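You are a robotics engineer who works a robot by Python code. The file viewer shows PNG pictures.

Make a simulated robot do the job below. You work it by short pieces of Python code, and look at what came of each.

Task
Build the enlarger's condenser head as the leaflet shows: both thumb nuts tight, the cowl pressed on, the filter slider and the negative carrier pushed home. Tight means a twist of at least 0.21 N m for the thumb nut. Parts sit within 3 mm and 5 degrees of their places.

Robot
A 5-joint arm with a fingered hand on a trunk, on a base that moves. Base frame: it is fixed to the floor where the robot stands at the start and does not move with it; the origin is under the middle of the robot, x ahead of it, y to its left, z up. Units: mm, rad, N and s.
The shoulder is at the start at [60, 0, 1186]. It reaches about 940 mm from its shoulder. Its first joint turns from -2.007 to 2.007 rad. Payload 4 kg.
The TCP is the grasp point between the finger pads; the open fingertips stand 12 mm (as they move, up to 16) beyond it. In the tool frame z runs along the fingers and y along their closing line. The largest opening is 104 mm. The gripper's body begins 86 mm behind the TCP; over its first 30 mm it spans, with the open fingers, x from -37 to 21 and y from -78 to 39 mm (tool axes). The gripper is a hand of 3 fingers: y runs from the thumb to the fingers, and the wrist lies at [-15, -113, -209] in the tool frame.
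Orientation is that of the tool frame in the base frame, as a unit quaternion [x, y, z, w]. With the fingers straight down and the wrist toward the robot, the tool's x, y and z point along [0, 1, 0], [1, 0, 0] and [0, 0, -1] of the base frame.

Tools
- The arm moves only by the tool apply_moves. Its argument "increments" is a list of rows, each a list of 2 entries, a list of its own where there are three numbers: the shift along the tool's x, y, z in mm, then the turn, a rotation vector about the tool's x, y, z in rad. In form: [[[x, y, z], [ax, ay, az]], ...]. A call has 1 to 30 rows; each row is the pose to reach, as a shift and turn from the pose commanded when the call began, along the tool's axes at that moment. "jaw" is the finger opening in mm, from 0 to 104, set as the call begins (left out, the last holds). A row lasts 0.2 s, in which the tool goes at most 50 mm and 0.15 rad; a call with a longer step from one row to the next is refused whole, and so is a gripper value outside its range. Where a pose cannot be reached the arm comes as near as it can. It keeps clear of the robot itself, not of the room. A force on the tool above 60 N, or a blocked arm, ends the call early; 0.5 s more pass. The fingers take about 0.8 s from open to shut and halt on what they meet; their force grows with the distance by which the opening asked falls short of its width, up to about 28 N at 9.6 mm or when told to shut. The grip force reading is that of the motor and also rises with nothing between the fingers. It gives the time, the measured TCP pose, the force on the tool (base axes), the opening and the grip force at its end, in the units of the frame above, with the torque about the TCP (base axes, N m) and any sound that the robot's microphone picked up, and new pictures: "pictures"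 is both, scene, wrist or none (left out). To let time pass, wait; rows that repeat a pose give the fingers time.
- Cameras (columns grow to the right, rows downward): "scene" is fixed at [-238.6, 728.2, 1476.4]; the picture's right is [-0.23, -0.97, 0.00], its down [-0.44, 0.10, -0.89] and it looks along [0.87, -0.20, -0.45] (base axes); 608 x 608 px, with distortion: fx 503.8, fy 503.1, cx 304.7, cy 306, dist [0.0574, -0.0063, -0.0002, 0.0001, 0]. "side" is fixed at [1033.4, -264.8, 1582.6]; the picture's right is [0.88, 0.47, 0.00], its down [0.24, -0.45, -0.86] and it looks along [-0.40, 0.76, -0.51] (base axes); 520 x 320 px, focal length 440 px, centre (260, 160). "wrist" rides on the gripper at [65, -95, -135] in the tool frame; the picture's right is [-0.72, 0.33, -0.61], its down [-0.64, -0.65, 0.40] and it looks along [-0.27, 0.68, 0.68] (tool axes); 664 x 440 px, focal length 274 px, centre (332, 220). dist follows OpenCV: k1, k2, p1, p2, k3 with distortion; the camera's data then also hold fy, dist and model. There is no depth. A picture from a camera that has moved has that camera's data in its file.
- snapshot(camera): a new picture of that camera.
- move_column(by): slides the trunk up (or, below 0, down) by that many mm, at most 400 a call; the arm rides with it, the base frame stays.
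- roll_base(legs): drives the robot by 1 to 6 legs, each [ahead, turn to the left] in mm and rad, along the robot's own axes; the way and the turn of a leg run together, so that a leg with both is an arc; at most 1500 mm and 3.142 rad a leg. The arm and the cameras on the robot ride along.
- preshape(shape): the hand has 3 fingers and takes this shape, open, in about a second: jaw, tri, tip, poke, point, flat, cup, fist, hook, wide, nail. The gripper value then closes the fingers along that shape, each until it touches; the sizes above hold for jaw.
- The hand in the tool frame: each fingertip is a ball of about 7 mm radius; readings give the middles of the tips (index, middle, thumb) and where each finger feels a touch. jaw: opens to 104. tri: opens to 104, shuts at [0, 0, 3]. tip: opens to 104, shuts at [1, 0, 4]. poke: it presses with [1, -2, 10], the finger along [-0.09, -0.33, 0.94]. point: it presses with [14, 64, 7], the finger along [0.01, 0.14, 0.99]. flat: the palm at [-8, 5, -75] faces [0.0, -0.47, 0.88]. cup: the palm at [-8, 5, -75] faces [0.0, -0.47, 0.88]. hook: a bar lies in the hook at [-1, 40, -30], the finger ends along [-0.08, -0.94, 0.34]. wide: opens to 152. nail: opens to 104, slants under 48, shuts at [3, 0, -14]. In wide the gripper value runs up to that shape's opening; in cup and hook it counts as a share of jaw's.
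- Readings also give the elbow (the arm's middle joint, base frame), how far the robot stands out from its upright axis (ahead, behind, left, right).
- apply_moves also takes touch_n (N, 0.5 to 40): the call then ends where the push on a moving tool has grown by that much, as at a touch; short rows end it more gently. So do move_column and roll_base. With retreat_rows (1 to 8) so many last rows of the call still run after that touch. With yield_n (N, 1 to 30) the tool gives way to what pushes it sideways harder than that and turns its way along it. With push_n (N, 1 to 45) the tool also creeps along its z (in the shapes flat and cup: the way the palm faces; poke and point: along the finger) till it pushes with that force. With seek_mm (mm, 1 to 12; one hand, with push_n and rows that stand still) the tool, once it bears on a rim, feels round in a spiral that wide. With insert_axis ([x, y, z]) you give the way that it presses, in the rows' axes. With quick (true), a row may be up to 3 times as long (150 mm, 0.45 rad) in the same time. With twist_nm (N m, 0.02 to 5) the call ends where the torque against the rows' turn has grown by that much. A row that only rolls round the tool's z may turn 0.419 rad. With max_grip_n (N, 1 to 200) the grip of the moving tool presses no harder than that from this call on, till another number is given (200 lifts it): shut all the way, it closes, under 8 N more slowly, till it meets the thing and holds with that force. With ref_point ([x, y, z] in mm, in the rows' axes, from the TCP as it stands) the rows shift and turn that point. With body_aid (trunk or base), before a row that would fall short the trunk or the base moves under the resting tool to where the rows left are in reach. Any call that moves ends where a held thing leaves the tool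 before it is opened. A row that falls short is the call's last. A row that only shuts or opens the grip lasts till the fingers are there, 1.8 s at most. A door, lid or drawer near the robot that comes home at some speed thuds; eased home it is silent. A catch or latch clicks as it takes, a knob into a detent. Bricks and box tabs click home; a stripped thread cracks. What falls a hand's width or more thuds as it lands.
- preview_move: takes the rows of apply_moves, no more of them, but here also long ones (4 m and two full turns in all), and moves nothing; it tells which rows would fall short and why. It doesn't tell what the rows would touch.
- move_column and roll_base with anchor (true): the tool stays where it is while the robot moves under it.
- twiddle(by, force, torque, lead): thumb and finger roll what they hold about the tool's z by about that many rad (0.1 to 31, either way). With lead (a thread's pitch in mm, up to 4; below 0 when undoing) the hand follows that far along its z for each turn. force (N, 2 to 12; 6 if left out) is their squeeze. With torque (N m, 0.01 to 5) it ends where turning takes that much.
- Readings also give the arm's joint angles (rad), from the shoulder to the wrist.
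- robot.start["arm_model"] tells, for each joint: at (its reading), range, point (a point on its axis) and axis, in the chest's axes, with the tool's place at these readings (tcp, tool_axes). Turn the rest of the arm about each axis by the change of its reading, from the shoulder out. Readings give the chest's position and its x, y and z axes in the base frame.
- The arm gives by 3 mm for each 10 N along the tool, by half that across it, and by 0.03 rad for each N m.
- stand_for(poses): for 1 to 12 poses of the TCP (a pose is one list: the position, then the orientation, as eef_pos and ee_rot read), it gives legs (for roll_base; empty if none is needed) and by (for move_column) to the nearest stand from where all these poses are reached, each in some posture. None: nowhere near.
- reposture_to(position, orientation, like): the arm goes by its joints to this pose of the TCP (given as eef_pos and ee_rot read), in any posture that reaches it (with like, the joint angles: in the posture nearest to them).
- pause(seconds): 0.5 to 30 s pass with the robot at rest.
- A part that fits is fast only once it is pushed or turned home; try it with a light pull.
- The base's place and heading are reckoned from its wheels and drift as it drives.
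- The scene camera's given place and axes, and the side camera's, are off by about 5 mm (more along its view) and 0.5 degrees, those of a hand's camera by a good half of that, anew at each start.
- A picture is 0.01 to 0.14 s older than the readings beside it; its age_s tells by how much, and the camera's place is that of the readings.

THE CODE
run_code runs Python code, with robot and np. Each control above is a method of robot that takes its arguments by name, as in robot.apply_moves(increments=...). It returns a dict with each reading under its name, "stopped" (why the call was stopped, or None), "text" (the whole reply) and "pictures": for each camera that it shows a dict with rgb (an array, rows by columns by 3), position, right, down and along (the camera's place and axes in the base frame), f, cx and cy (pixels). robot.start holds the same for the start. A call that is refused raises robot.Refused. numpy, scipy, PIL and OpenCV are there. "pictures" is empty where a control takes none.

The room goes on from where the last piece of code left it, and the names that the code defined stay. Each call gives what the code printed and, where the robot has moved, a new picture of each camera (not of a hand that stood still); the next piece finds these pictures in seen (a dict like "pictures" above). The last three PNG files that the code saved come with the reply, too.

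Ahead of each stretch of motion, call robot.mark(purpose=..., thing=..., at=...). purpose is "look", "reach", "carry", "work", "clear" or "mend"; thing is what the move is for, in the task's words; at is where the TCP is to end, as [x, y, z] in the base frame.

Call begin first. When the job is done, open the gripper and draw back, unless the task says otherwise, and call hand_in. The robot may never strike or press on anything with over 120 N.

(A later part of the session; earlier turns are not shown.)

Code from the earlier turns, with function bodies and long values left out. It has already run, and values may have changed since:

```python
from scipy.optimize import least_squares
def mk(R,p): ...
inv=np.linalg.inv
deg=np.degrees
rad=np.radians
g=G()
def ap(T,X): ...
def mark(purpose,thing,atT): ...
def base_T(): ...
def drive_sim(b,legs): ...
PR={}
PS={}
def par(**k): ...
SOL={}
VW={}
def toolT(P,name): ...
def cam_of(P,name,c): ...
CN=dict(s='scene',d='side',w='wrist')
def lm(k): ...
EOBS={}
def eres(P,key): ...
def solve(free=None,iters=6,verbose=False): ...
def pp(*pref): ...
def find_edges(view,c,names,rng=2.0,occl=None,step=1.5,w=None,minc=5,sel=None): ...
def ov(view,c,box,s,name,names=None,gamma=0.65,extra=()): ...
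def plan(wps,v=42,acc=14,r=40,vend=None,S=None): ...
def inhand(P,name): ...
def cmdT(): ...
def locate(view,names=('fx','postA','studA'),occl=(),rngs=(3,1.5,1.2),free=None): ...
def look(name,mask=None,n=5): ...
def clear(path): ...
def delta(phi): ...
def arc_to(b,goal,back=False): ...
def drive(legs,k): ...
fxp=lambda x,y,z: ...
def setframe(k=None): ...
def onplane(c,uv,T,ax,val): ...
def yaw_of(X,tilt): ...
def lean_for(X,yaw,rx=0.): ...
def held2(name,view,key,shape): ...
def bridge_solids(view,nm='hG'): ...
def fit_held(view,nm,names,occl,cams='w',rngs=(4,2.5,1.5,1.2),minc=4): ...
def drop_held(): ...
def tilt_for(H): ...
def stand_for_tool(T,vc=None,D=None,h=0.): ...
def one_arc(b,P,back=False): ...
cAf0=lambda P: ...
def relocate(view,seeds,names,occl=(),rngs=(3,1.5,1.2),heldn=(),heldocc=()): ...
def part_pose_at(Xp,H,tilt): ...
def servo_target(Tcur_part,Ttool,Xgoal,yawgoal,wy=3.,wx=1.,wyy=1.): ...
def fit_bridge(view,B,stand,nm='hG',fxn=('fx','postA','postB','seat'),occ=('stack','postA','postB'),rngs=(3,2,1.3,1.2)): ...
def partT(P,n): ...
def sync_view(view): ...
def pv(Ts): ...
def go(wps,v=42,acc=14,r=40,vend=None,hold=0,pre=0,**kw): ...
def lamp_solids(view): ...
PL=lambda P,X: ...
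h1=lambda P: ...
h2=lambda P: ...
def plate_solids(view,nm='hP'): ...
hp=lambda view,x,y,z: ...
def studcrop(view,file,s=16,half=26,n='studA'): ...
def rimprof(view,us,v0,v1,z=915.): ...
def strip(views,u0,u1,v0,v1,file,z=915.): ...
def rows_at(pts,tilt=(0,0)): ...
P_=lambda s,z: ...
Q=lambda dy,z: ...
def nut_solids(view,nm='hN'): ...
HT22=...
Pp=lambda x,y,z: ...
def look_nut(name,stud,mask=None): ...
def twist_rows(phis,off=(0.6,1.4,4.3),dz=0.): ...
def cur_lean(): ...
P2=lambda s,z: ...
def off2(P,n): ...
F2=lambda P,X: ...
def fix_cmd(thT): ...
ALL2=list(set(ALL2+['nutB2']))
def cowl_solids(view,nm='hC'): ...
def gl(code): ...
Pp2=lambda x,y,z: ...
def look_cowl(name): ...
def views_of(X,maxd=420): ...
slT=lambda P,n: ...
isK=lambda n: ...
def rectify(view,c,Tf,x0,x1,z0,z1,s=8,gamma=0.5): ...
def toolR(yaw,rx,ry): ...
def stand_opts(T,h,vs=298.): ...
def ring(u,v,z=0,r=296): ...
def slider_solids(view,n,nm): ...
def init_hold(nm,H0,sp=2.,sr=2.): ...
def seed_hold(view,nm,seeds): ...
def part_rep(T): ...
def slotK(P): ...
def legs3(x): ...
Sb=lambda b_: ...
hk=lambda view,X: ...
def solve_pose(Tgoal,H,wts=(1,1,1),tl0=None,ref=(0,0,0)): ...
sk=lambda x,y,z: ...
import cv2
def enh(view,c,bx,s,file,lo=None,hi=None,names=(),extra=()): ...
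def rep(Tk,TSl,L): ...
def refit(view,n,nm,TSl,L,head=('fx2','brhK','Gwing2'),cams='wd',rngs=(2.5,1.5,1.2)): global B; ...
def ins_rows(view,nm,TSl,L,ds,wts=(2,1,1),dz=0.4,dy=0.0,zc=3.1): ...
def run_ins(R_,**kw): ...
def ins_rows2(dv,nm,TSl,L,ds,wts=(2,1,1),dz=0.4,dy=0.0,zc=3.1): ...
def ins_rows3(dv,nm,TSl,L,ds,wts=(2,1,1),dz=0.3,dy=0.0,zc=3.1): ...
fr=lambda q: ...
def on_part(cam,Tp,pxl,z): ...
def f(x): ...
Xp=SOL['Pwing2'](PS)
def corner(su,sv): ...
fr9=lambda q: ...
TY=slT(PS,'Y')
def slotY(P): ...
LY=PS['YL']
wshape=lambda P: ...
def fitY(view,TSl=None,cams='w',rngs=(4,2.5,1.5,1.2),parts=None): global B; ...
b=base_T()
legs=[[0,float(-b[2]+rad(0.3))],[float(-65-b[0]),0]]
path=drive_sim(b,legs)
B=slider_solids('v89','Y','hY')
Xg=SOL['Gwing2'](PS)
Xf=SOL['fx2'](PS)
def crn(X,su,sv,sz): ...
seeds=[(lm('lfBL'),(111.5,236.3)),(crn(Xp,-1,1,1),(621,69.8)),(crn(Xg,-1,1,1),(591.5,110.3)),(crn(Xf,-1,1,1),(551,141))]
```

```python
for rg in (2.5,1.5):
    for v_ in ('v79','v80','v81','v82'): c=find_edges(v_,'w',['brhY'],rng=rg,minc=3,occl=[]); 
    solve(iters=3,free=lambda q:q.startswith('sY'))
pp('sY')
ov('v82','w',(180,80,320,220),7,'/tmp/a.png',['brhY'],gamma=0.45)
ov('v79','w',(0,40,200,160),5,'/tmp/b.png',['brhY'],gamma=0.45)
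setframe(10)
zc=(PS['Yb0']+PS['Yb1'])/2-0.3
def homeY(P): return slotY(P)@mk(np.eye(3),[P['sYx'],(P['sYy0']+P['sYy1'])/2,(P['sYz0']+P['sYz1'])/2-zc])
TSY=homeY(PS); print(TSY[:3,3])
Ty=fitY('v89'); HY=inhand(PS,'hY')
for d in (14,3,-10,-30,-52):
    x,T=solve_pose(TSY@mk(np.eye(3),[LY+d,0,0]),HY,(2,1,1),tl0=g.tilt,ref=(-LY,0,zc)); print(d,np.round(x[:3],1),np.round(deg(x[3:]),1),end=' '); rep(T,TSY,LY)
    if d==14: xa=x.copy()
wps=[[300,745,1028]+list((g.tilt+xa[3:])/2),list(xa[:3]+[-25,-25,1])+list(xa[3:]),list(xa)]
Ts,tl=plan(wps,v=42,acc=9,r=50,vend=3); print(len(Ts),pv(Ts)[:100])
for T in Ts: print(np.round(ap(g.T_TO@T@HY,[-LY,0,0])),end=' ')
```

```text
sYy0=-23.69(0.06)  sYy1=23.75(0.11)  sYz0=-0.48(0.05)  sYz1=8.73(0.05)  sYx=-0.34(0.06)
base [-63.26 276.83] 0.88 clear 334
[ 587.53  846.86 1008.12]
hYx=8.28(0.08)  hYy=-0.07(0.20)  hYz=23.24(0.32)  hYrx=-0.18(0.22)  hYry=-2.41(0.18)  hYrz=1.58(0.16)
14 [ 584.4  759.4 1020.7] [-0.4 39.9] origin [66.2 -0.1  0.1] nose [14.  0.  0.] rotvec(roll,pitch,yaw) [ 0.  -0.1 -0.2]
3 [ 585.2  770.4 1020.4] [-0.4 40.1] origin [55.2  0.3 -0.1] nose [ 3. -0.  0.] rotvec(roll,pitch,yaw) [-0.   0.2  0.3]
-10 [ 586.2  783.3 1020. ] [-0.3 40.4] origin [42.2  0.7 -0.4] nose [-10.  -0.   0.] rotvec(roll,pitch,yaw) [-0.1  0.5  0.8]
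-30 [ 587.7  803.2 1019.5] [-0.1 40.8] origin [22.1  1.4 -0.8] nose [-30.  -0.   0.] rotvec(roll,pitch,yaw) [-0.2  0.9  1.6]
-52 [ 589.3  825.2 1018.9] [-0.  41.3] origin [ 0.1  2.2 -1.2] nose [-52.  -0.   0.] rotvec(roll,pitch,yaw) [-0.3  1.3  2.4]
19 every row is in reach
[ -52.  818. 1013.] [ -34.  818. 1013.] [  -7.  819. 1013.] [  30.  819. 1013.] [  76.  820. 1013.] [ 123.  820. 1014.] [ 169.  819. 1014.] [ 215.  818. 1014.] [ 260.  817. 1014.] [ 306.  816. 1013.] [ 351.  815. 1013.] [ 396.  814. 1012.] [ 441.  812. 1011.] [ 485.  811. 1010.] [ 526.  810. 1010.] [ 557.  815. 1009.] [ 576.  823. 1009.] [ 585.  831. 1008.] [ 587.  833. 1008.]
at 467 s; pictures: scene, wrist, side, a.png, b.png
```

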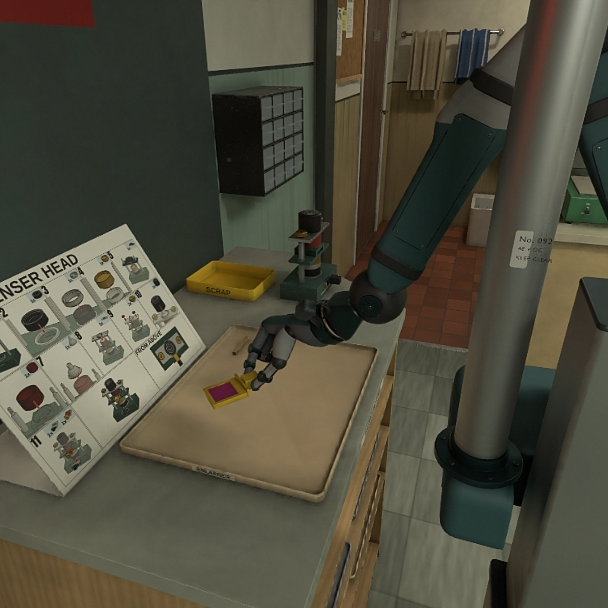

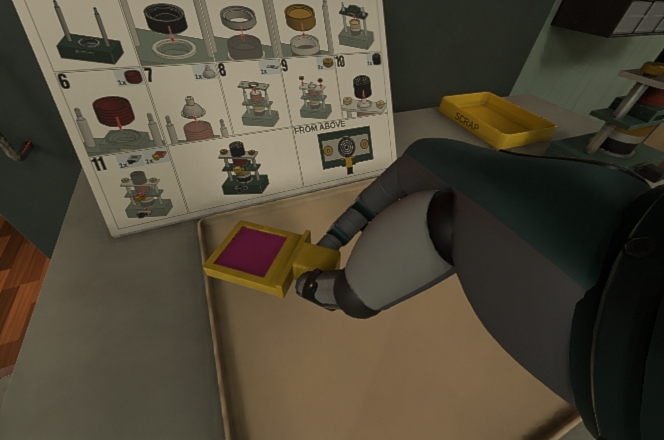

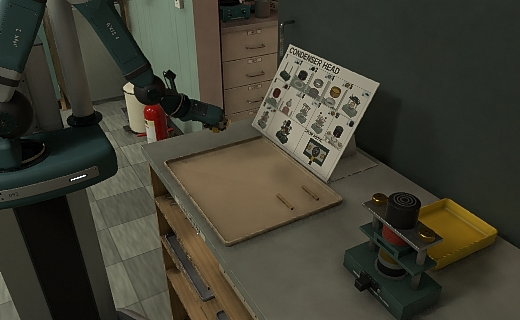

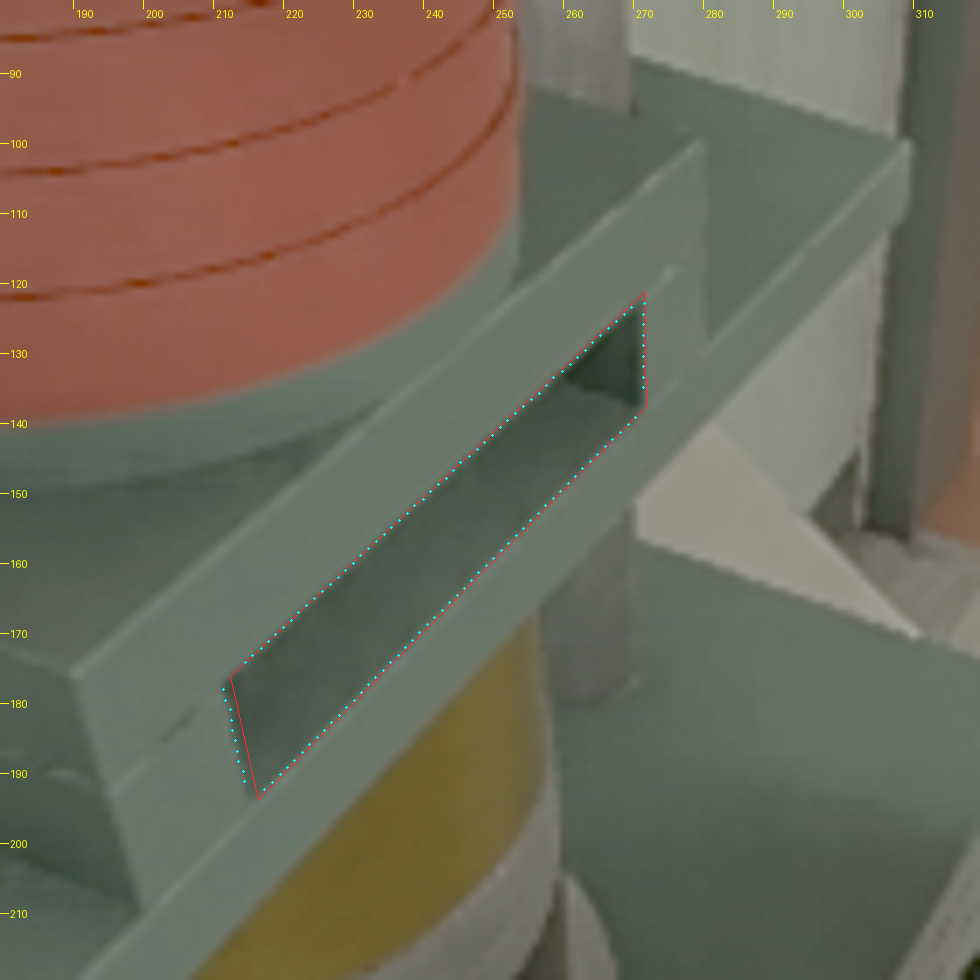

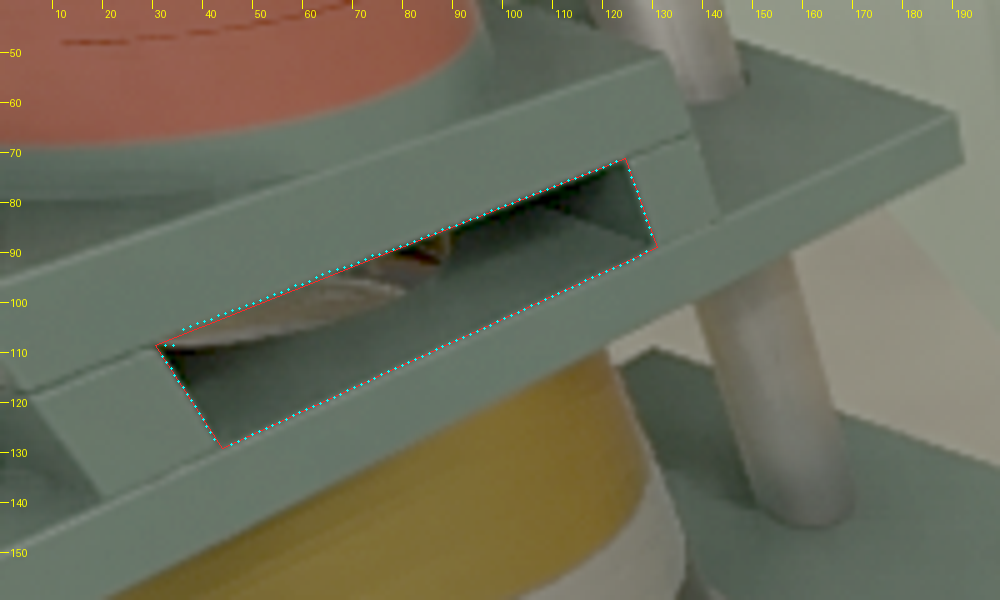

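```python
mark('carry','filter slider',[588,826,1020])
r=go(wps,v=42,acc=9,r=50,vend=3)
look('v90',HT22); drop_held(); B=slider_solids('v90','Y','hY')
ov('v90','w',(60,120,360,340),3.4,'/tmp/a.png',B+['brhY','Gblock2','Gwing2'],gamma=0.5)
enh('v90','d',(325,215,405,285),12,'/tmp/c.png',names=B+['brhY'])
```

```text
t 471.4 TCP(T) [ 584.87  760.02 1024.2 ] yaw -3.3 z [0.046, 0.637, -0.769] F [-0.6, 0.1, 0.6] M [0.01, -0.01, -0.01] w 15.8 gf 14.3 stop None
    touch : [[1.3, 9.9, 4.0], None, [0.7, -9.8, 2.9]]
    joints allow a turn about the tool's z of : [0.0, 0.0]
    err [ 2.69  0.45 -2.26] [-0.0002, -0.003, -0.0088] rows 19
at 471 s; pictures: scene, wrist, side, a.png, c.png
```

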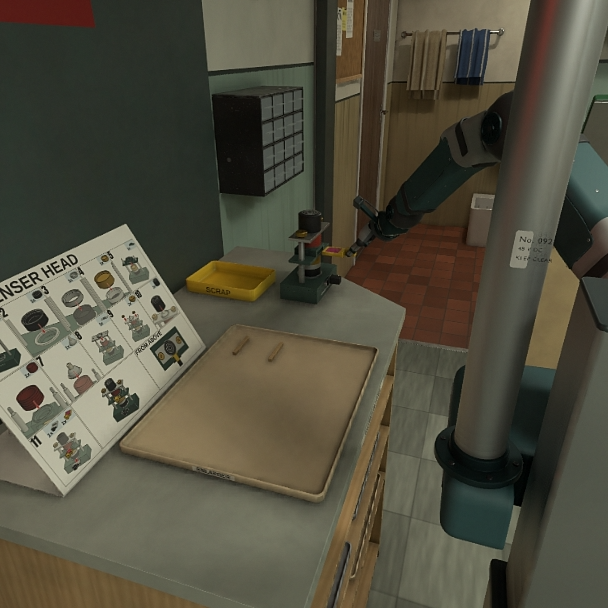

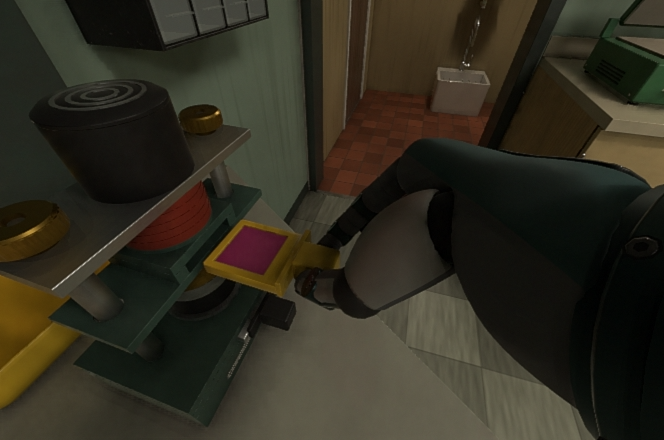

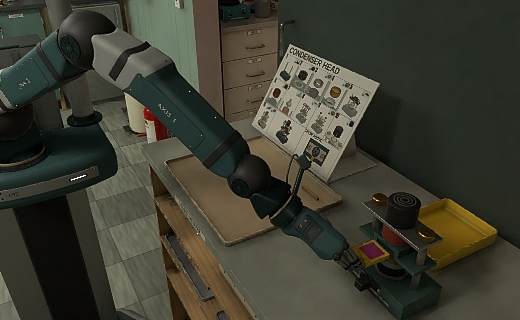

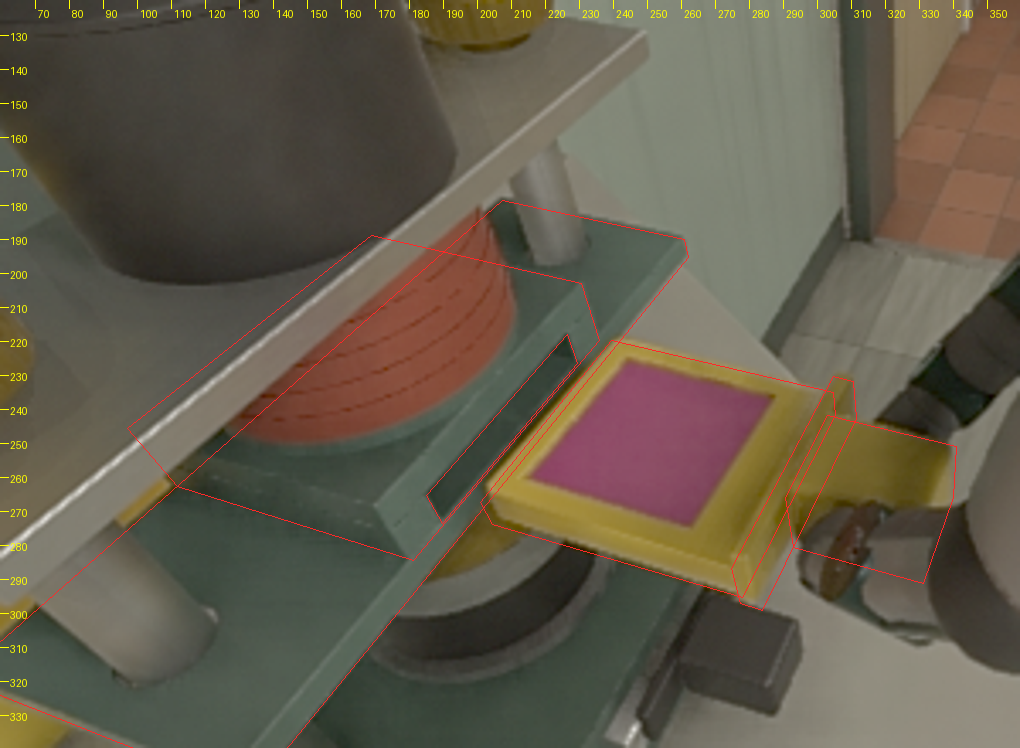

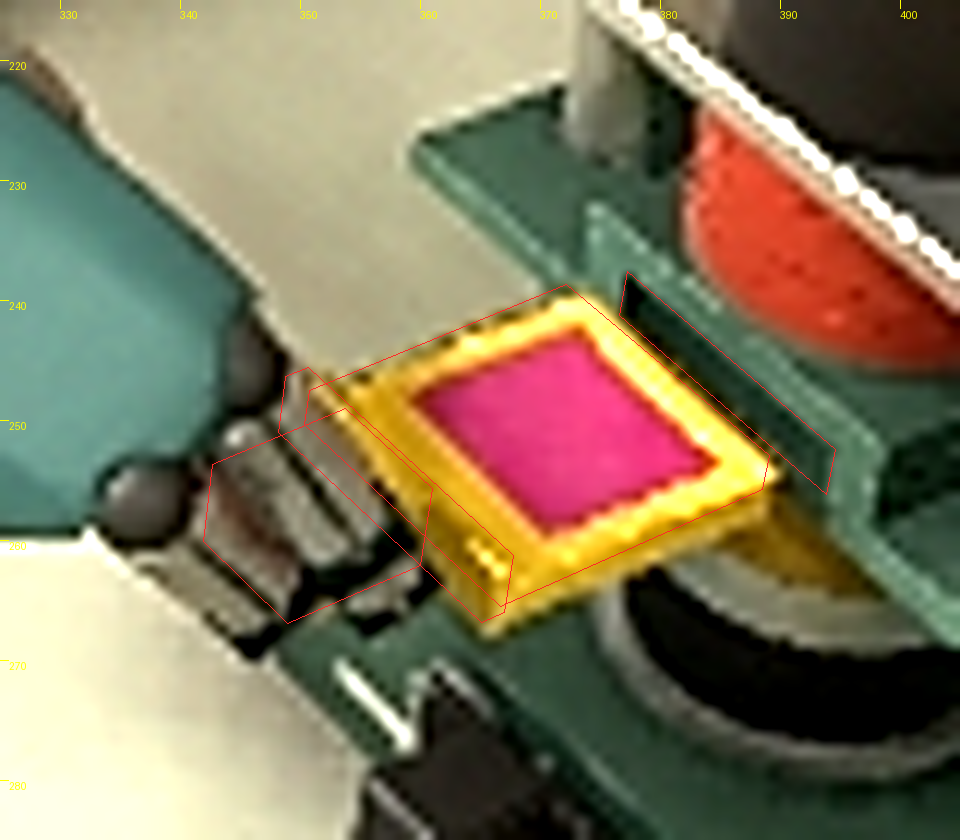

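```python
def refitY(view,cams='wd',rngs=(3,2,1.5,1.2),parts=None,head=('fx2','Gwing2','Gblock2','brhY')):
    global B
    drop_held(); B=slider_solids(view,'Y','hY'); k=VW[view]['stand']
    for i in range(3): PR[f'n{view}_{i}'][1]=1.5
    for i in range(3,6): PR[f'n{view}_{i}'][1]=0.3
    fr=lambda q:q in(f'o{k}u',f'o{k}v',f'o{k}a') or q.startswith('n'+view+'_')
    for rg in rngs:
        c=find_edges(view,'w',list(head),rng=rg,minc=3,occl=list(head)+ALL2+B+['KflH','KhH']); solve(iters=3,free=fr)
    print(c,[round(PS[f'n{view}_{i}'],2) for i in range(6)]); setframe(k)
    T=fitY(view,TSY,cams=cams,rngs=rngs,parts=parts); print('tool',np.round(toolT(PS,view)[:3,3],2),'cmd',np.round(cmdT(),2)); return T
Ty=refitY('v90',cams='w'); Ty=fitY('v90',TSY,cams='wd',rngs=(2,1.5))
ov('v90','w',(150,180,350,320),5,'/tmp/a.png',B+['brhY','Gblock2','Gwing2'],gamma=0.5)
enh('v90','d',(325,215,405,285),12,'/tmp/c.png',names=B+['brhY'])
enh('v90','s',(305,230,365,270),16,'/tmp/b.png',names=B[:3]+['brhY'])
```

```text
{'fx2': 111, 'Gwing2': 167, 'Gblock2': 91, 'brhY': 86} [np.float64(0.72), np.float64(0.17), np.float64(-1.29), np.float64(0.21), np.float64(0.31), np.float64(0.01)]
base [-63.07 276.33] 0.97 clear 334
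hYx=9.07(0.08)  hYy=-0.71(0.24)  hYz=21.55(0.38)  hYrx=-1.74(0.24)  hYry=-3.14(0.17)  hYrz=-0.04(0.15)
origin [65.2 -0.4  4.8] nose [13.   0.8  3.9] rotvec(roll,pitch,yaw) [-1.4 -1.  -1.2]
tool [ 585.02  760.93 1023.75] cmd [ 584.54  759.47 1020.74]
hYx=9.08(0.06)  hYy=-0.75(0.15)  hYz=21.49(0.24)  hYrx=-1.74(0.22)  hYry=-3.20(0.14)  hYrz=-0.11(0.13)
origin [65.2 -0.4  4.9] nose [13.   0.8  3.9] rotvec(roll,pitch,yaw) [-1.4 -1.1 -1.3]
at 471 s; pictures: a.png, c.png, b.png
```

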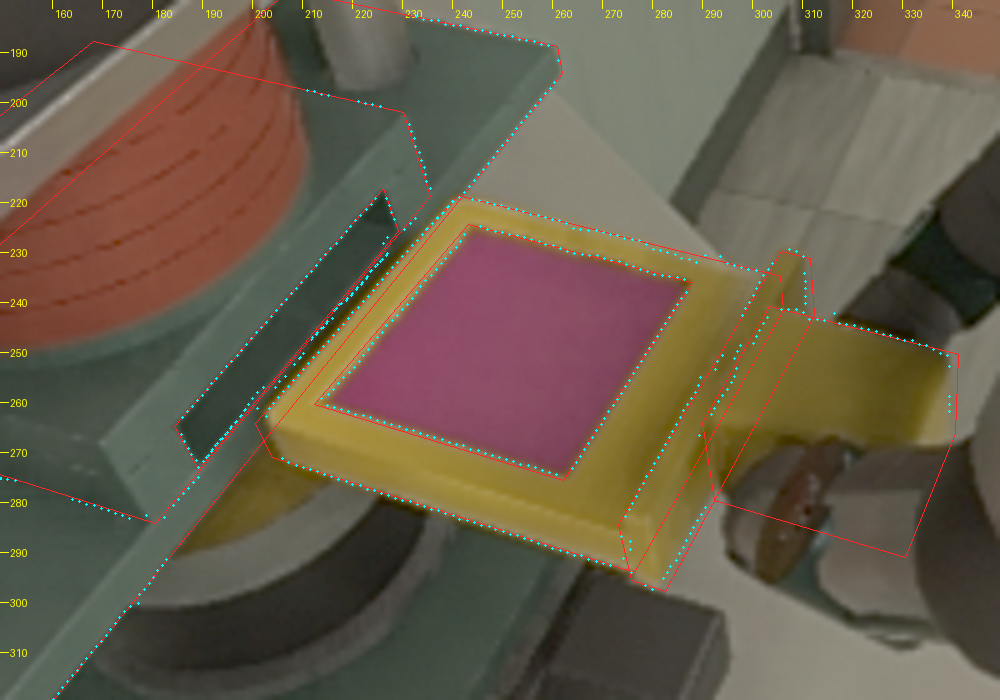

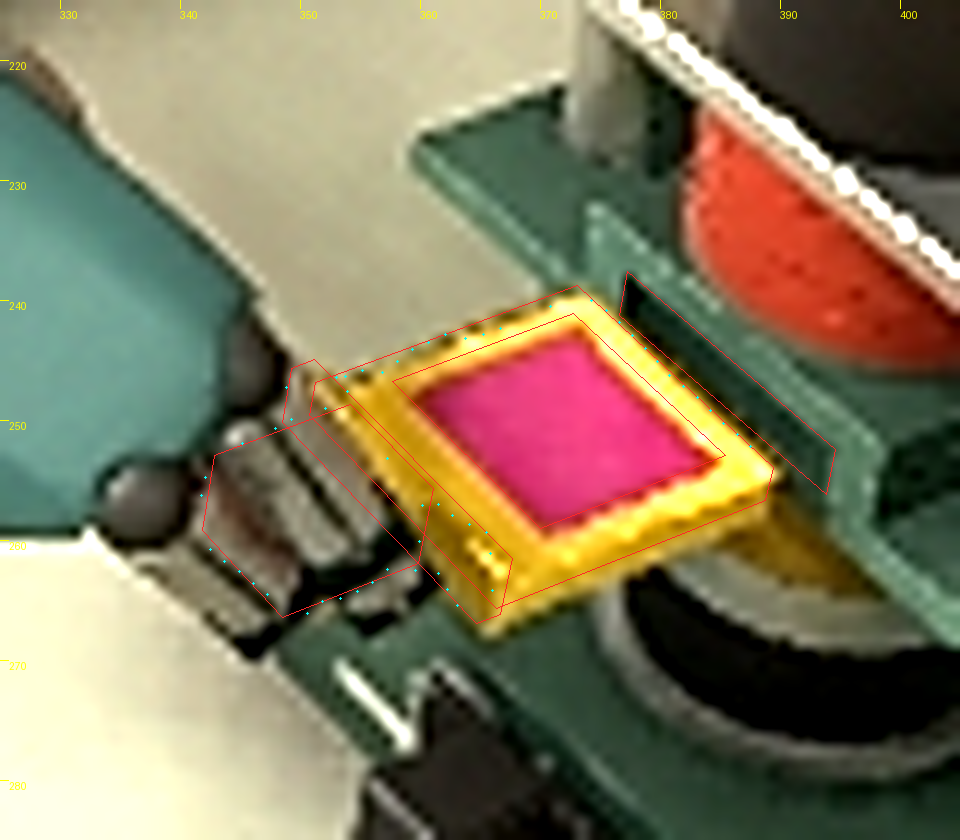

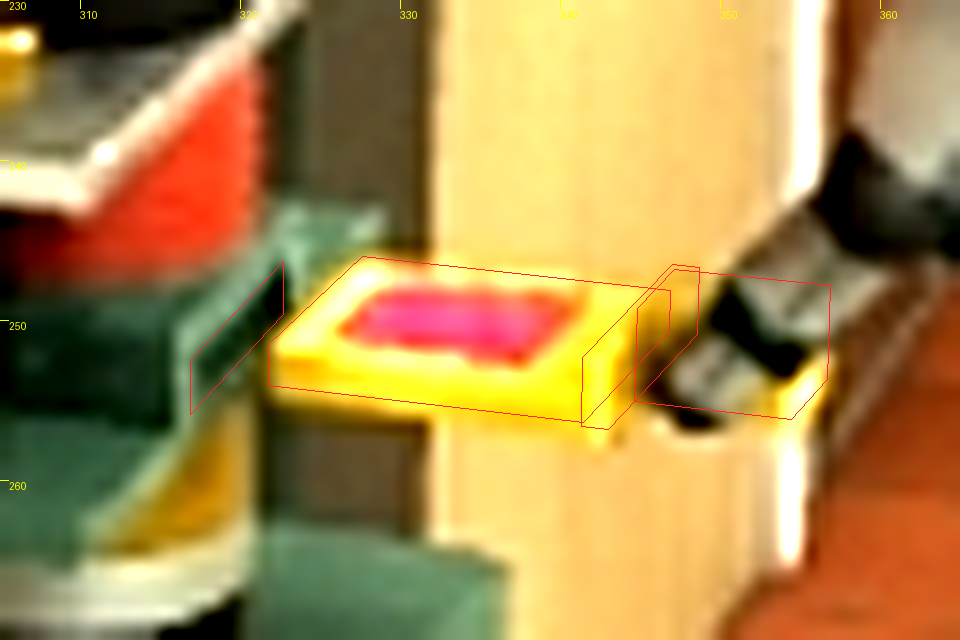

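```python
def wincen(view,c,T,z=7.7):
    cam=cam_of(PS,view,c); Q=np.array([ap(T,[x_,y_,z]) for x_,y_ in [(-47.2,-17.9),(-11.2,-17.9),(-11.2,17.9),(-47.2,17.9)]]); uv=cam.proj(Q)
    x_,y_=uv.T; cr=x_*np.roll(y_,-1)-np.roll(x_,-1)*y_; A=cr.sum()/2; cm=np.array([((x_+np.roll(x_,-1))*cr).sum(),((y_+np.roll(y_,-1))*cr).sum()])/(6*A)
    a=np.asarray(VW[view]['v'][CN[c]]['rgb'],float); m=np.zeros(a.shape[:2],np.uint8); cv2.fillPoly(m,[np.round((uv-0.5)*16).astype(np.int32)],1,shift=4)
    mi=cv2.erode(m,np.ones((3,3),np.uint8)); mo=cv2.dilate(m,np.ones((5,5) if c!='w' else (7,7),np.uint8))
    s=(a[...,2]-a[...,1]); hi=np.median(s[(mi if mi.sum()>3 else m)>0]); f_=np.clip((s+0.35*abs(hi))/(1.35*hi),0,1)*mo
    f_=np.clip((f_-0.3)/0.7,0,1)
    yy,xx=np.mgrid[:a.shape[0],:a.shape[1]]; ce=np.array([(f_*(xx+0.5)).sum(),(f_*(yy+0.5)).sum()])/f_.sum()
    return ce,cm,f_.sum(),abs(A)
for v_,T_ in [('v84',TY),('v85',TY),('v90',Ty)]:
    for c in 'sd'+('w' if v_=='v90' else ''):
        ce,cm,a1,a2=wincen(v_,c,T_); print(v_,c,np.round(ce,2),np.round(ce-cm,2),round(a1),round(a2))
for c in 'sdw':
    cam=cam_of(PS,'v90',c); X=ap(Ty,[-29,0,8]); print(c,[np.round(cam.proj(np.array([X+d_]))[0]-cam.proj(np.array([X]))[0],2).tolist() for d_ in np.eye(3)])
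```

```text
v84 s [309.55 440.59] [-0.1   0.03] 234 344
v84 d [194.03 173.59] [-0.09  0.05] 42 86
v85 s [309.54 440.59] [-0.11  0.02] 234 344
v85 d [194.01 173.58] [-0.11  0.04] 42 86
v90 s [333.46 250.28] [0.16 0.42] 24 65
v90 d [372.06 251.14] [0.55 0.92] 166 258
v90 w [251.7  250.02] [-0.27 -0.35] 1702 2159
s [[0.11, -0.13], [-0.38, -0.04], [0.01, -0.37]]
d [[0.37, 0.32], [0.41, -0.19], [0.07, -0.41]]
w [[0.72, -1.09], [-1.35, -0.33], [-0.28, -0.98]]
at 471 s; pictures: none, as the robot has not moved
```

```python
NY=['hY'+q for q in ('x','y','z','rx','ry','rz')]
def fitY2(view,ew=0.25,cams='sd'):
    T0=toolT(PS,view)@inhand(PS,'hY'); keys=[k for k in EOBS if k[0]==view and k[1]=='w' and '@' in k[2]]
    ce={c:wincen(view,c,T0) for c in cams}
    X0_=np.array([-29.2,0,7.7]); off={c:ce[c][1]-cam_of(PS,view,c).proj(np.array([ap(T0,X0_)]))[0] for c in cams}
    def f(x):
        P={**PS,**dict(zip(NY,x))}; T=toolT(P,view)@inhand(P,'hY')
        r=[eres(P,k)*ew for k in keys]+[(cam_of(P,view,c).proj(np.array([ap(T,X0_)]))[0]+off[c]-ce[c][0]-np.array([-0.1,0.04]))/(0.12 if c=='d' else 0.2) for c in cams]
        return np.concatenate(r)
    s=least_squares(f,[PS[n] for n in NY],loss='soft_l1',f_scale=1.5)
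    for n,x_ in zip(NY,s.x): PS[n]=x_
    print(np.round(s.x,2),np.round(s.fun[-2*len(cams):],1)); T=toolT(PS,view)@inhand(PS,'hY'); rep(T,TSY,LY); return T
for ew in (0.5,0.25): Ty=fitY2('v90',ew)
HY=inhand(PS,'hY'); print('pinch pt in tool',ap(HY,[20,0,11]))
ov('v90','w',(150,180,350,320),5,'/tmp/a.png',B+['brhY'],gamma=0.5)
for d in (4,0,-10,-30,-52):
    x,T=solve_pose(TSY@mk(np.eye(3),[LY+d,0,0]),HY,(2,1,1),tl0=g.tilt,ref=(-LY,0,zc)); print(d,np.round(x[:3],1),np.round(deg(x[3:]),1),end=' '); rep(T,TSY,LY)
```

```text
[ 8.7   0.3  23.17 -1.61 -3.01  0.05] [-1.2 -0.5  0.9 -1.6]
origin [64.5  0.7  3.4] nose [12.2  1.8  2.5] rotvec(roll,pitch,yaw) [-1.3 -0.9 -1.1]
[ 8.62  0.35 23.24 -1.59 -3.06  0.01] [-0.6 -0.3  1.  -1. ]
origin [64.5  0.7  3.3] nose [12.3  1.8  2.4] rotvec(roll,pitch,yaw) [-1.3 -0.9 -1.2]
pinch pt in tool [0.6  0.9  1.87]
4 [ 583.9  769.1 1020.6] [-2.4 40.3] origin [56.2 -0.5  0.3] nose [4. 0. 0.] rotvec(roll,pitch,yaw) [ 0.1 -0.3 -0.6]
0 [ 584.2  773.1 1020.4] [-2.4 40.4] origin [52.2 -0.4  0.2] nose [0. 0. 0.] rotvec(roll,pitch,yaw) [ 0.  -0.2 -0.4]
-10 [ 585.   783.  1020.2] [-2.3 40.6] origin [42.2 -0.   0. ] nose [-10.   0.   0.] rotvec(roll,pitch,yaw) [ 0. -0. -0.]
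-30 [ 586.5  802.9 1019.6] [-2.2 41. ] origin [22.2  0.7 -0.4] nose [-30.  -0.   0.] rotvec(roll,pitch,yaw) [-0.1  0.4  0.8]
-52 [ 588.1  824.8 1019. ] [-2.1 41.5] origin [ 0.1  1.4 -0.8] nose [-52.  -0.   0.] rotvec(roll,pitch,yaw) [-0.2  0.8  1.6]
at 471 s; pictures: a.png
```

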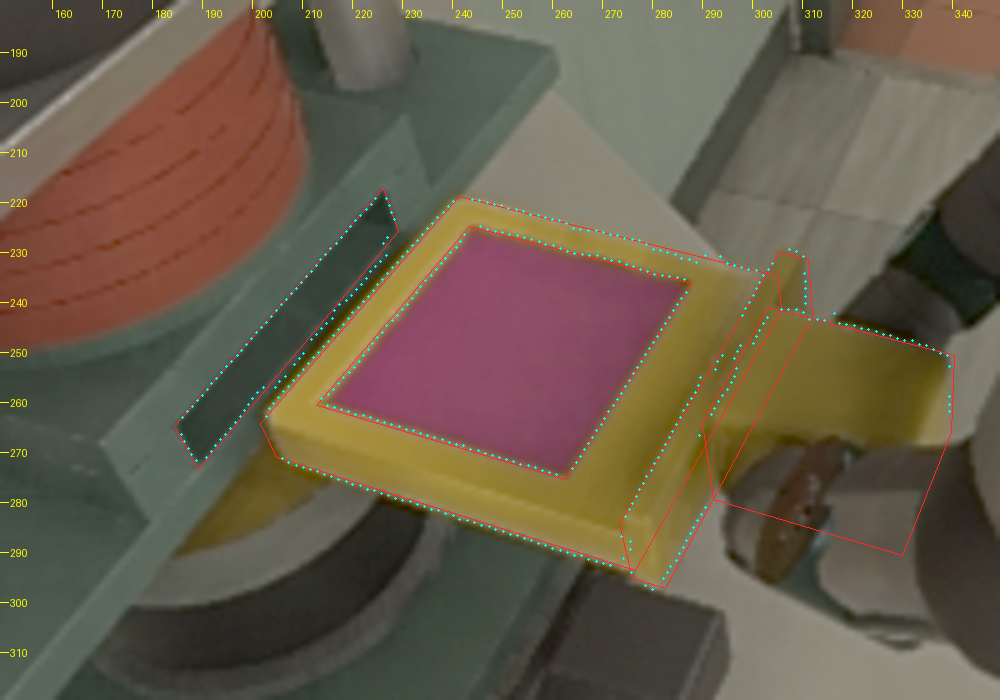

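```python
dv=toolT(PS,'v90')[:3,3]-cmdT()
x,T=solve_pose(TSY@mk(np.eye(3),[LY+3.5,0,0]),HY,(2,1,1),tl0=g.tilt,ref=(-LY,0,zc)); tgt=x.copy(); tgt[:3]-=dv*0.8; print(dv,tgt[:3])
r=go([list(tgt)],v=3,acc=2,touch_n=2.5)
look('v91',HT22)
Ty=refitY('v91',cams='w',rngs=(2.5,1.5,1.2)); Ty=fitY2('v91')
ov('v91','w',(150,180,350,320),5,'/tmp/a.png',B+['brhY'],gamma=0.5)
enh('v91','d',(335,215,415,285),12,'/tmp/c.png',names=B[:1]+['brhY'])
```

```text
[0.48 1.46 3.01] [ 583.56  768.42 1018.13]
t 472.7 TCP(T) [ 583.42  771.24 1023.5 ] yaw -2.1 z [0.049, 0.644, -0.764] F [-0.2, 0.4, 0.4] M [-0.05, -0.01, 0.0] w 15.7 gf 14.1 stop None
    touch : [[0.6, 9.7, 4.0], None, [1.4, -9.8, 3.1]]
    joints allow a turn about the tool's z of : [0.0, 0.0]
    err [ 5.62 -0.1  -2.28] [0.0043, -0.0019, -0.0085] rows 5
{'fx2': 164, 'Gwing2': 138, 'Gblock2': 65, 'brhY': 33} [np.float64(-1.57), np.float64(0.92), np.float64(-1.75), np.float64(-0.24), np.float64(-0.01), np.float64(-0.37)]
base [-63.3  276.55] 0.95 clear 334
hYx=8.93(0.08)  hYy=-0.42(0.24)  hYz=21.86(0.38)  hYrx=-1.83(0.23)  hYry=-3.17(0.18)  hYrz=0.11(0.16)
origin [54.6 -3.   2.9] nose [ 2.3 -2.5  2.2] rotvec(roll,pitch,yaw) [ 0.1 -0.8 -0.5]
tool [ 582.33  771.53 1022.05] cmd [ 583.52  768.41 1018.13]
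[ 8.57  0.26 23.   -1.46 -3.2   0.01] [-0.4  0.8  0.5 -0.9]
origin [54.1 -2.2  1.8] nose [ 1.8 -1.7  1.1] rotvec(roll,pitch,yaw) [ 0.5 -0.8 -0.6]
at 473 s; pictures: scene, wrist, side, a.png, c.png
```

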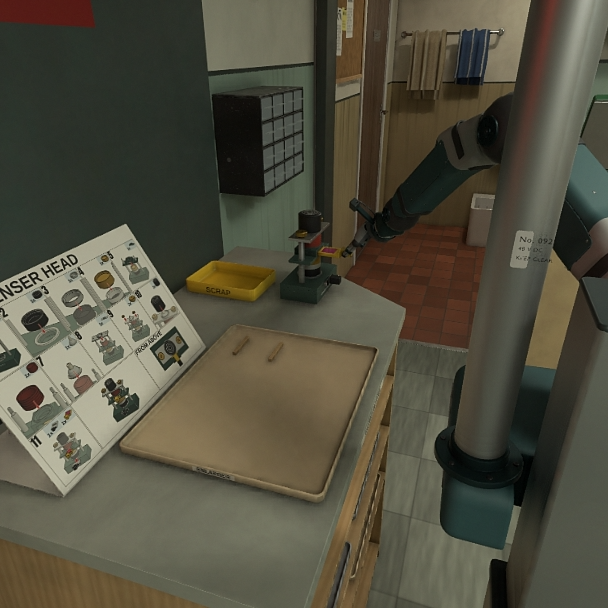

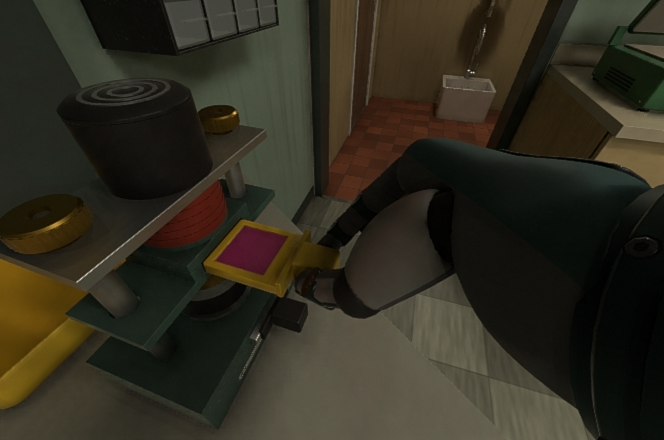

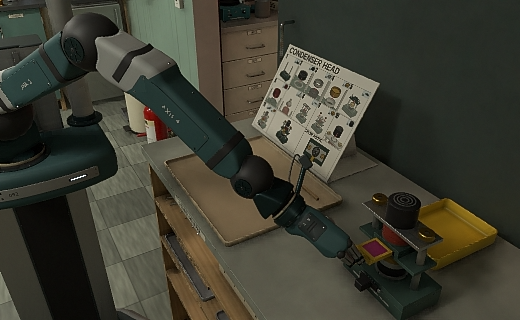

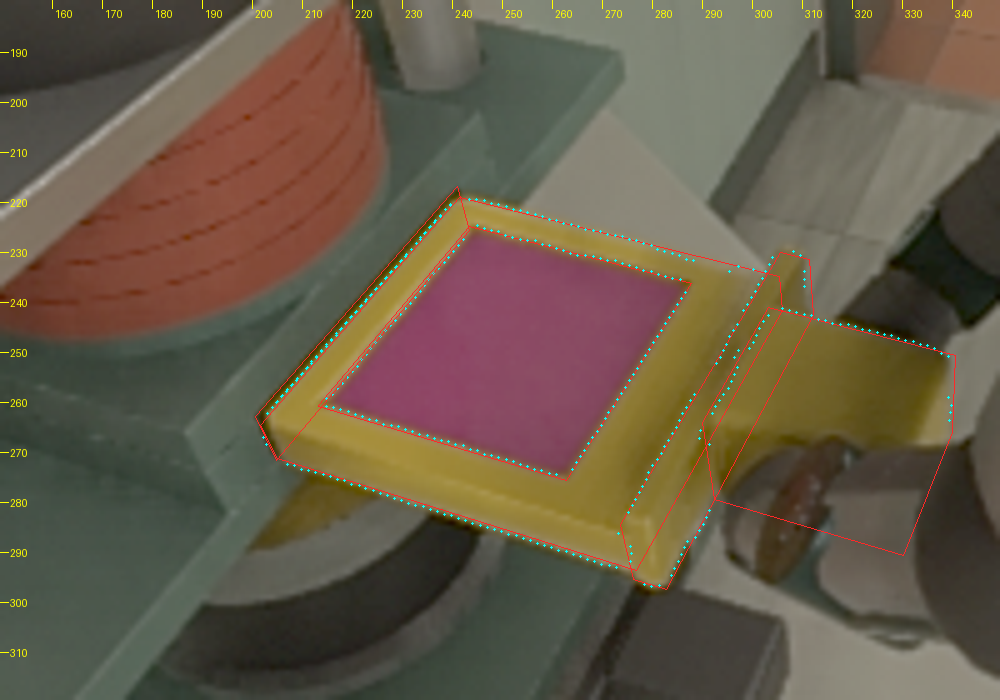

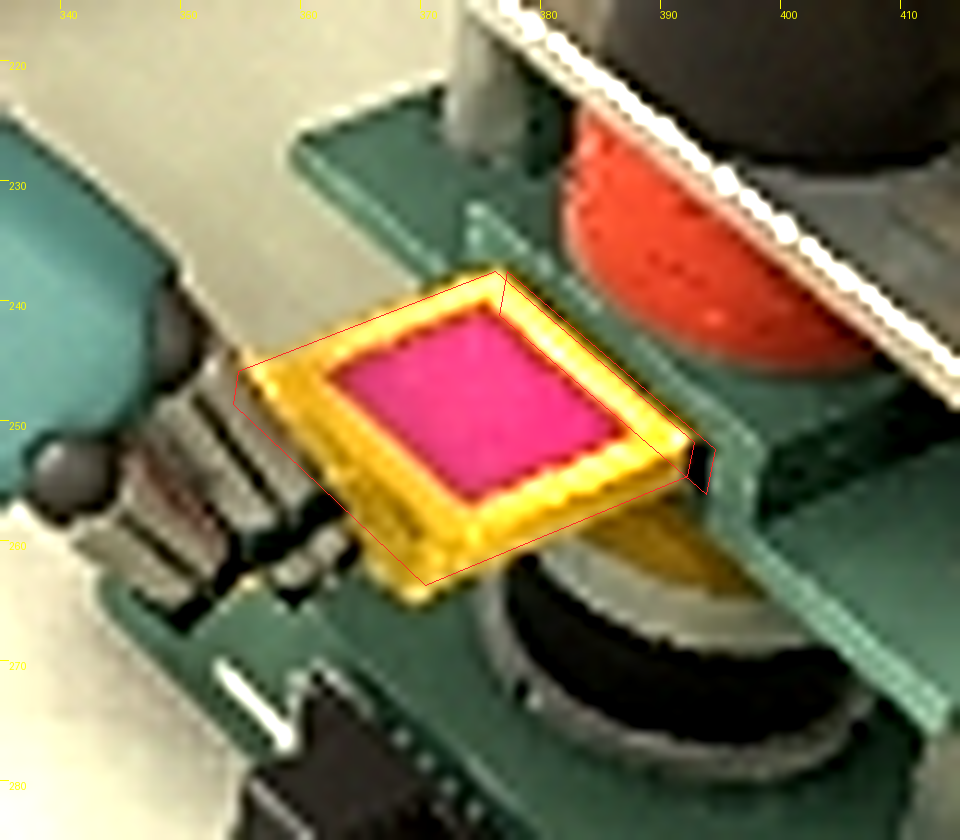

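```python
dv=toolT(PS,'v91')[:3,3]-cmdT(); print(dv)
ds=[1.8,1.6,0.8,-0.3,-1.5,-3,-5,-7.5,-10,-12]
R3=ins_rows3(dv,'hY',TSY,LY,ds,dz=0.0,zc=zc)
print(np.round(cmdT(),2),deg(g.tilt))
for a in R3: print(np.round(a[2],2),np.round(deg(a[1]),2))
r=run_ins(R3,touch_n=2.5)
look('v92',HT22); drop_held(); B=slider_solids('v92','Y','hY')
ov('v92','w',(150,180,350,320),5,'/tmp/a.png',B+['brhY'],gamma=0.5)
enh('v92','d',(335,215,415,285),12,'/tmp/c.png',names=B[:1]+['brhY'])
```

```text
[-1.19  3.12  3.92]
[ 583.52  768.41 1018.13] [-2.38 40.29]
[ 585.25  768.33 1016.46] [-2.21 40.41]
[ 585.26  768.53 1016.45] [-2.21 40.41]
[ 585.33  769.32 1016.43] [-2.21 40.43]
[ 585.41  770.42 1016.39] [-2.2  40.45]
[ 585.51  771.61 1016.36] [-2.2  40.48]
[ 585.64  773.1  1016.31] [-2.19 40.51]
[ 585.8   775.09 1016.25] [-2.18 40.56]
[ 585.99  777.58 1016.18] [-2.16 40.61]
[ 586.17  780.06 1016.11] [-2.15 40.67]
[ 586.31  782.05 1016.06] [-2.14 40.71]
t 474.6 TCP(T) [ 585.8   772.64 1021.5 ] yaw -2.5 z [0.052, 0.647, -0.761] F [-0.7, -1.0, 0.4] M [0.01, -0.02, -0.02] w 14.7 gf 13.7 stop stopped in row 7: the force on the tool changed by as much as was asked; the commanded pose now lies on the row's line, as far along as the tool got
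    touch : [[0.3, 10.6, 3.6], None, [-0.7, -9.8, 2.8]]
    joints allow a turn about the tool's z of : [0.0, 0.0]
    stopped in row 7 : the force on the tool changed by as much as was asked; the commanded pose now lies on the row's line, as far along as the tool got
    err [ -3.59   0.02 -10.28] [-0.0045, -0.0049, -0.0005] rows 10
at 475 s; pictures: scene, wrist, side, a.png, c.png
```

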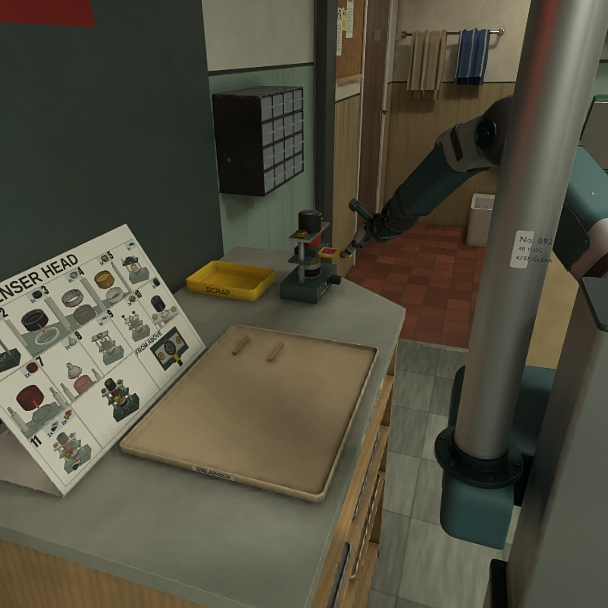

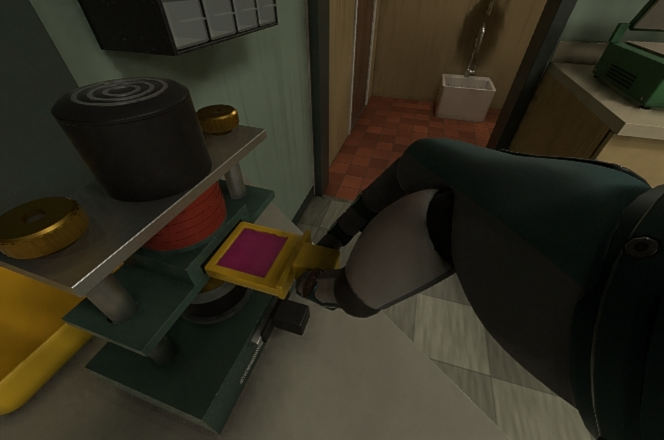

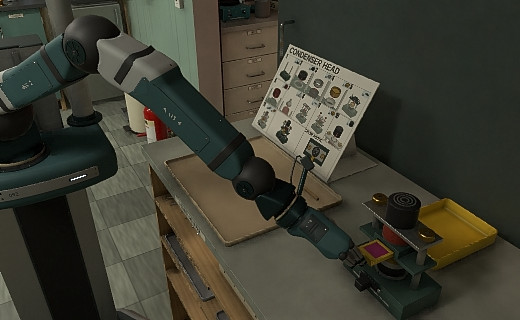

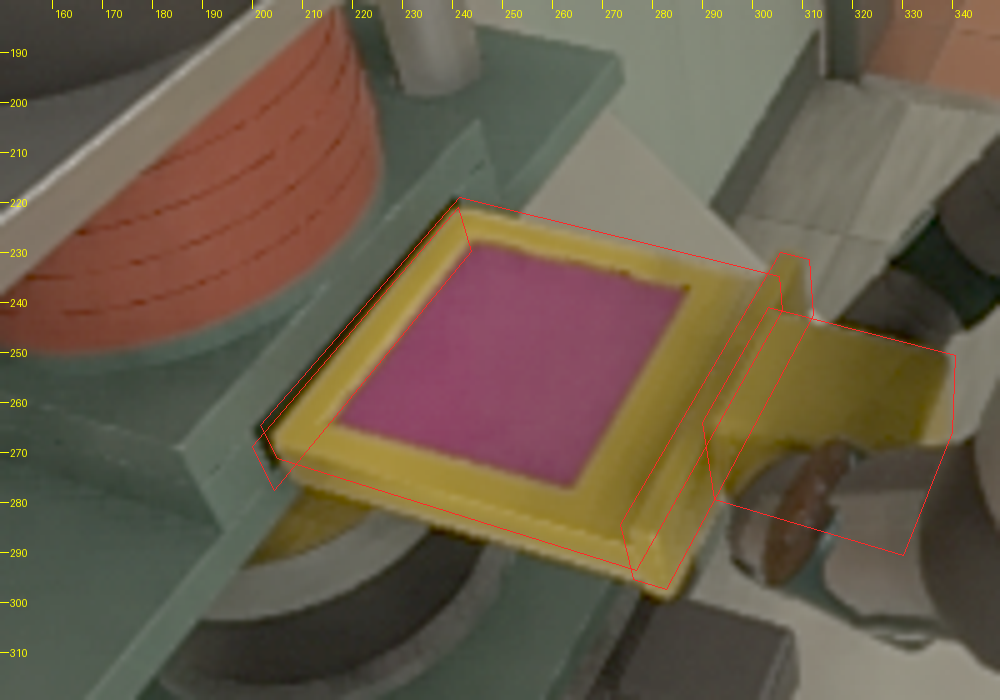

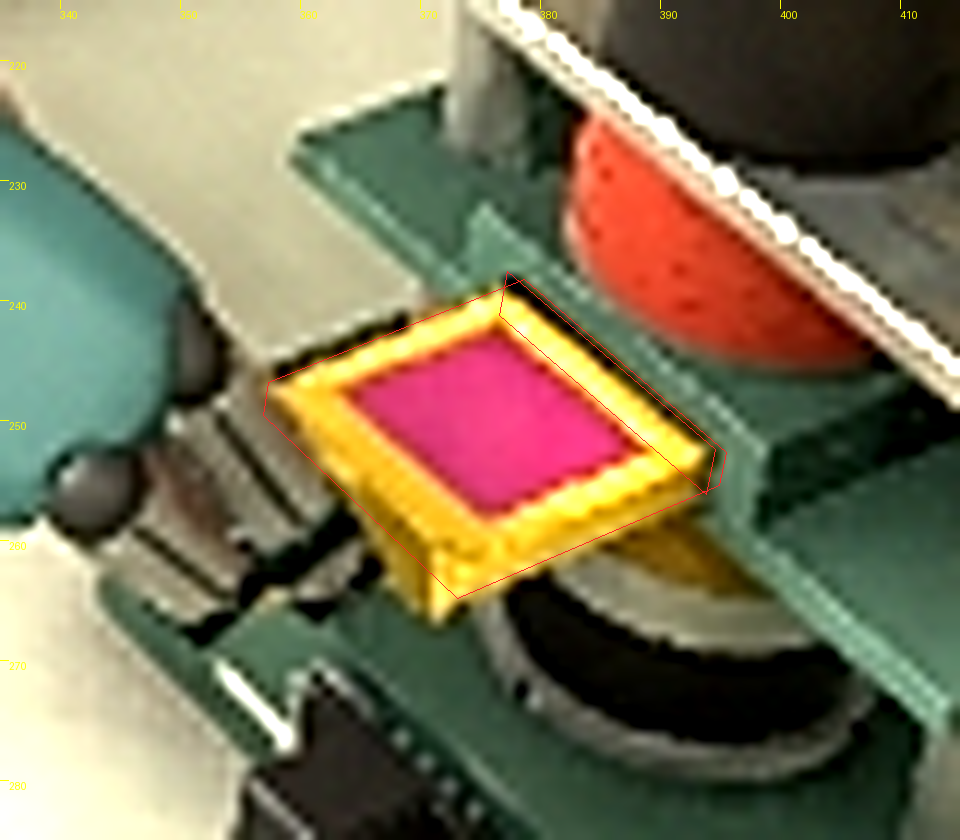

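```python
Ty=refitY('v92',cams='w',rngs=(4,3,2,1.5,1.2)); Ty=fitY2('v92')
D=inv(TSY)@Ty
for y in (-23,23): print(np.round(ap(D,[-LY,y,0.3]),2),np.round(ap(D,[-LY,y,8.07]),2))
print('slot z range in home frame',zc-(PS['sYz1']-PS['sYz0'])/2,zc+(PS['sYz1']-PS['sYz0'])/2)
enh('v92','w',(180,200,330,310),7,'/tmp/a.png',10,120,names=[B[0],B[3],'brhY'])
enh('v92','w',(180,200,330,310),7,'/tmp/b.png',10,120)
enh('v92','s',(305,230,365,270),16,'/tmp/c.png',10,130,names=B[:1]+['brhY'])
```

```text
{'fx2': 171, 'Gwing2': 164, 'Gblock2': 67, 'brhY': 39} [np.float64(-1.7), np.float64(0.21), np.float64(-1.7), np.float64(0.02), np.float64(-0.18), np.float64(-0.22)]
base [-63.48 276.51] 0.93 clear 334
hYx=7.91(0.08)  hYy=-0.60(0.24)  hYz=21.93(0.39)  hYrx=-0.37(0.25)  hYry=-4.14(0.18)  hYrz=1.12(0.16)
origin [53.3 -0.5  0.3] nose [ 1.  -0.9 -0.9] rotvec(roll,pitch,yaw) [ 1.5 -1.2  0.4]
tool [ 584.98  773.33 1019.92] cmd [ 585.75  772.63 1021.5 ]
[ 7.54  0.3  23.44  0.01 -4.1   1.16] [ 0.2  0.4  0.1 -0.4]
origin [52.6  0.5 -1.1] nose [ 0.4  0.  -2.2] rotvec(roll,pitch,yaw) [ 1.9 -1.2  0.4]
[  0.58 -22.87  -2.63] [  0.42 -23.13   5.13]
[ 0.24 23.1  -1.1 ] [ 0.09 22.84  6.66]
slot z range in home frame -0.3002304776241642 8.908179042787427
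at 475 s; pictures: a.png, b.png, c.png
```

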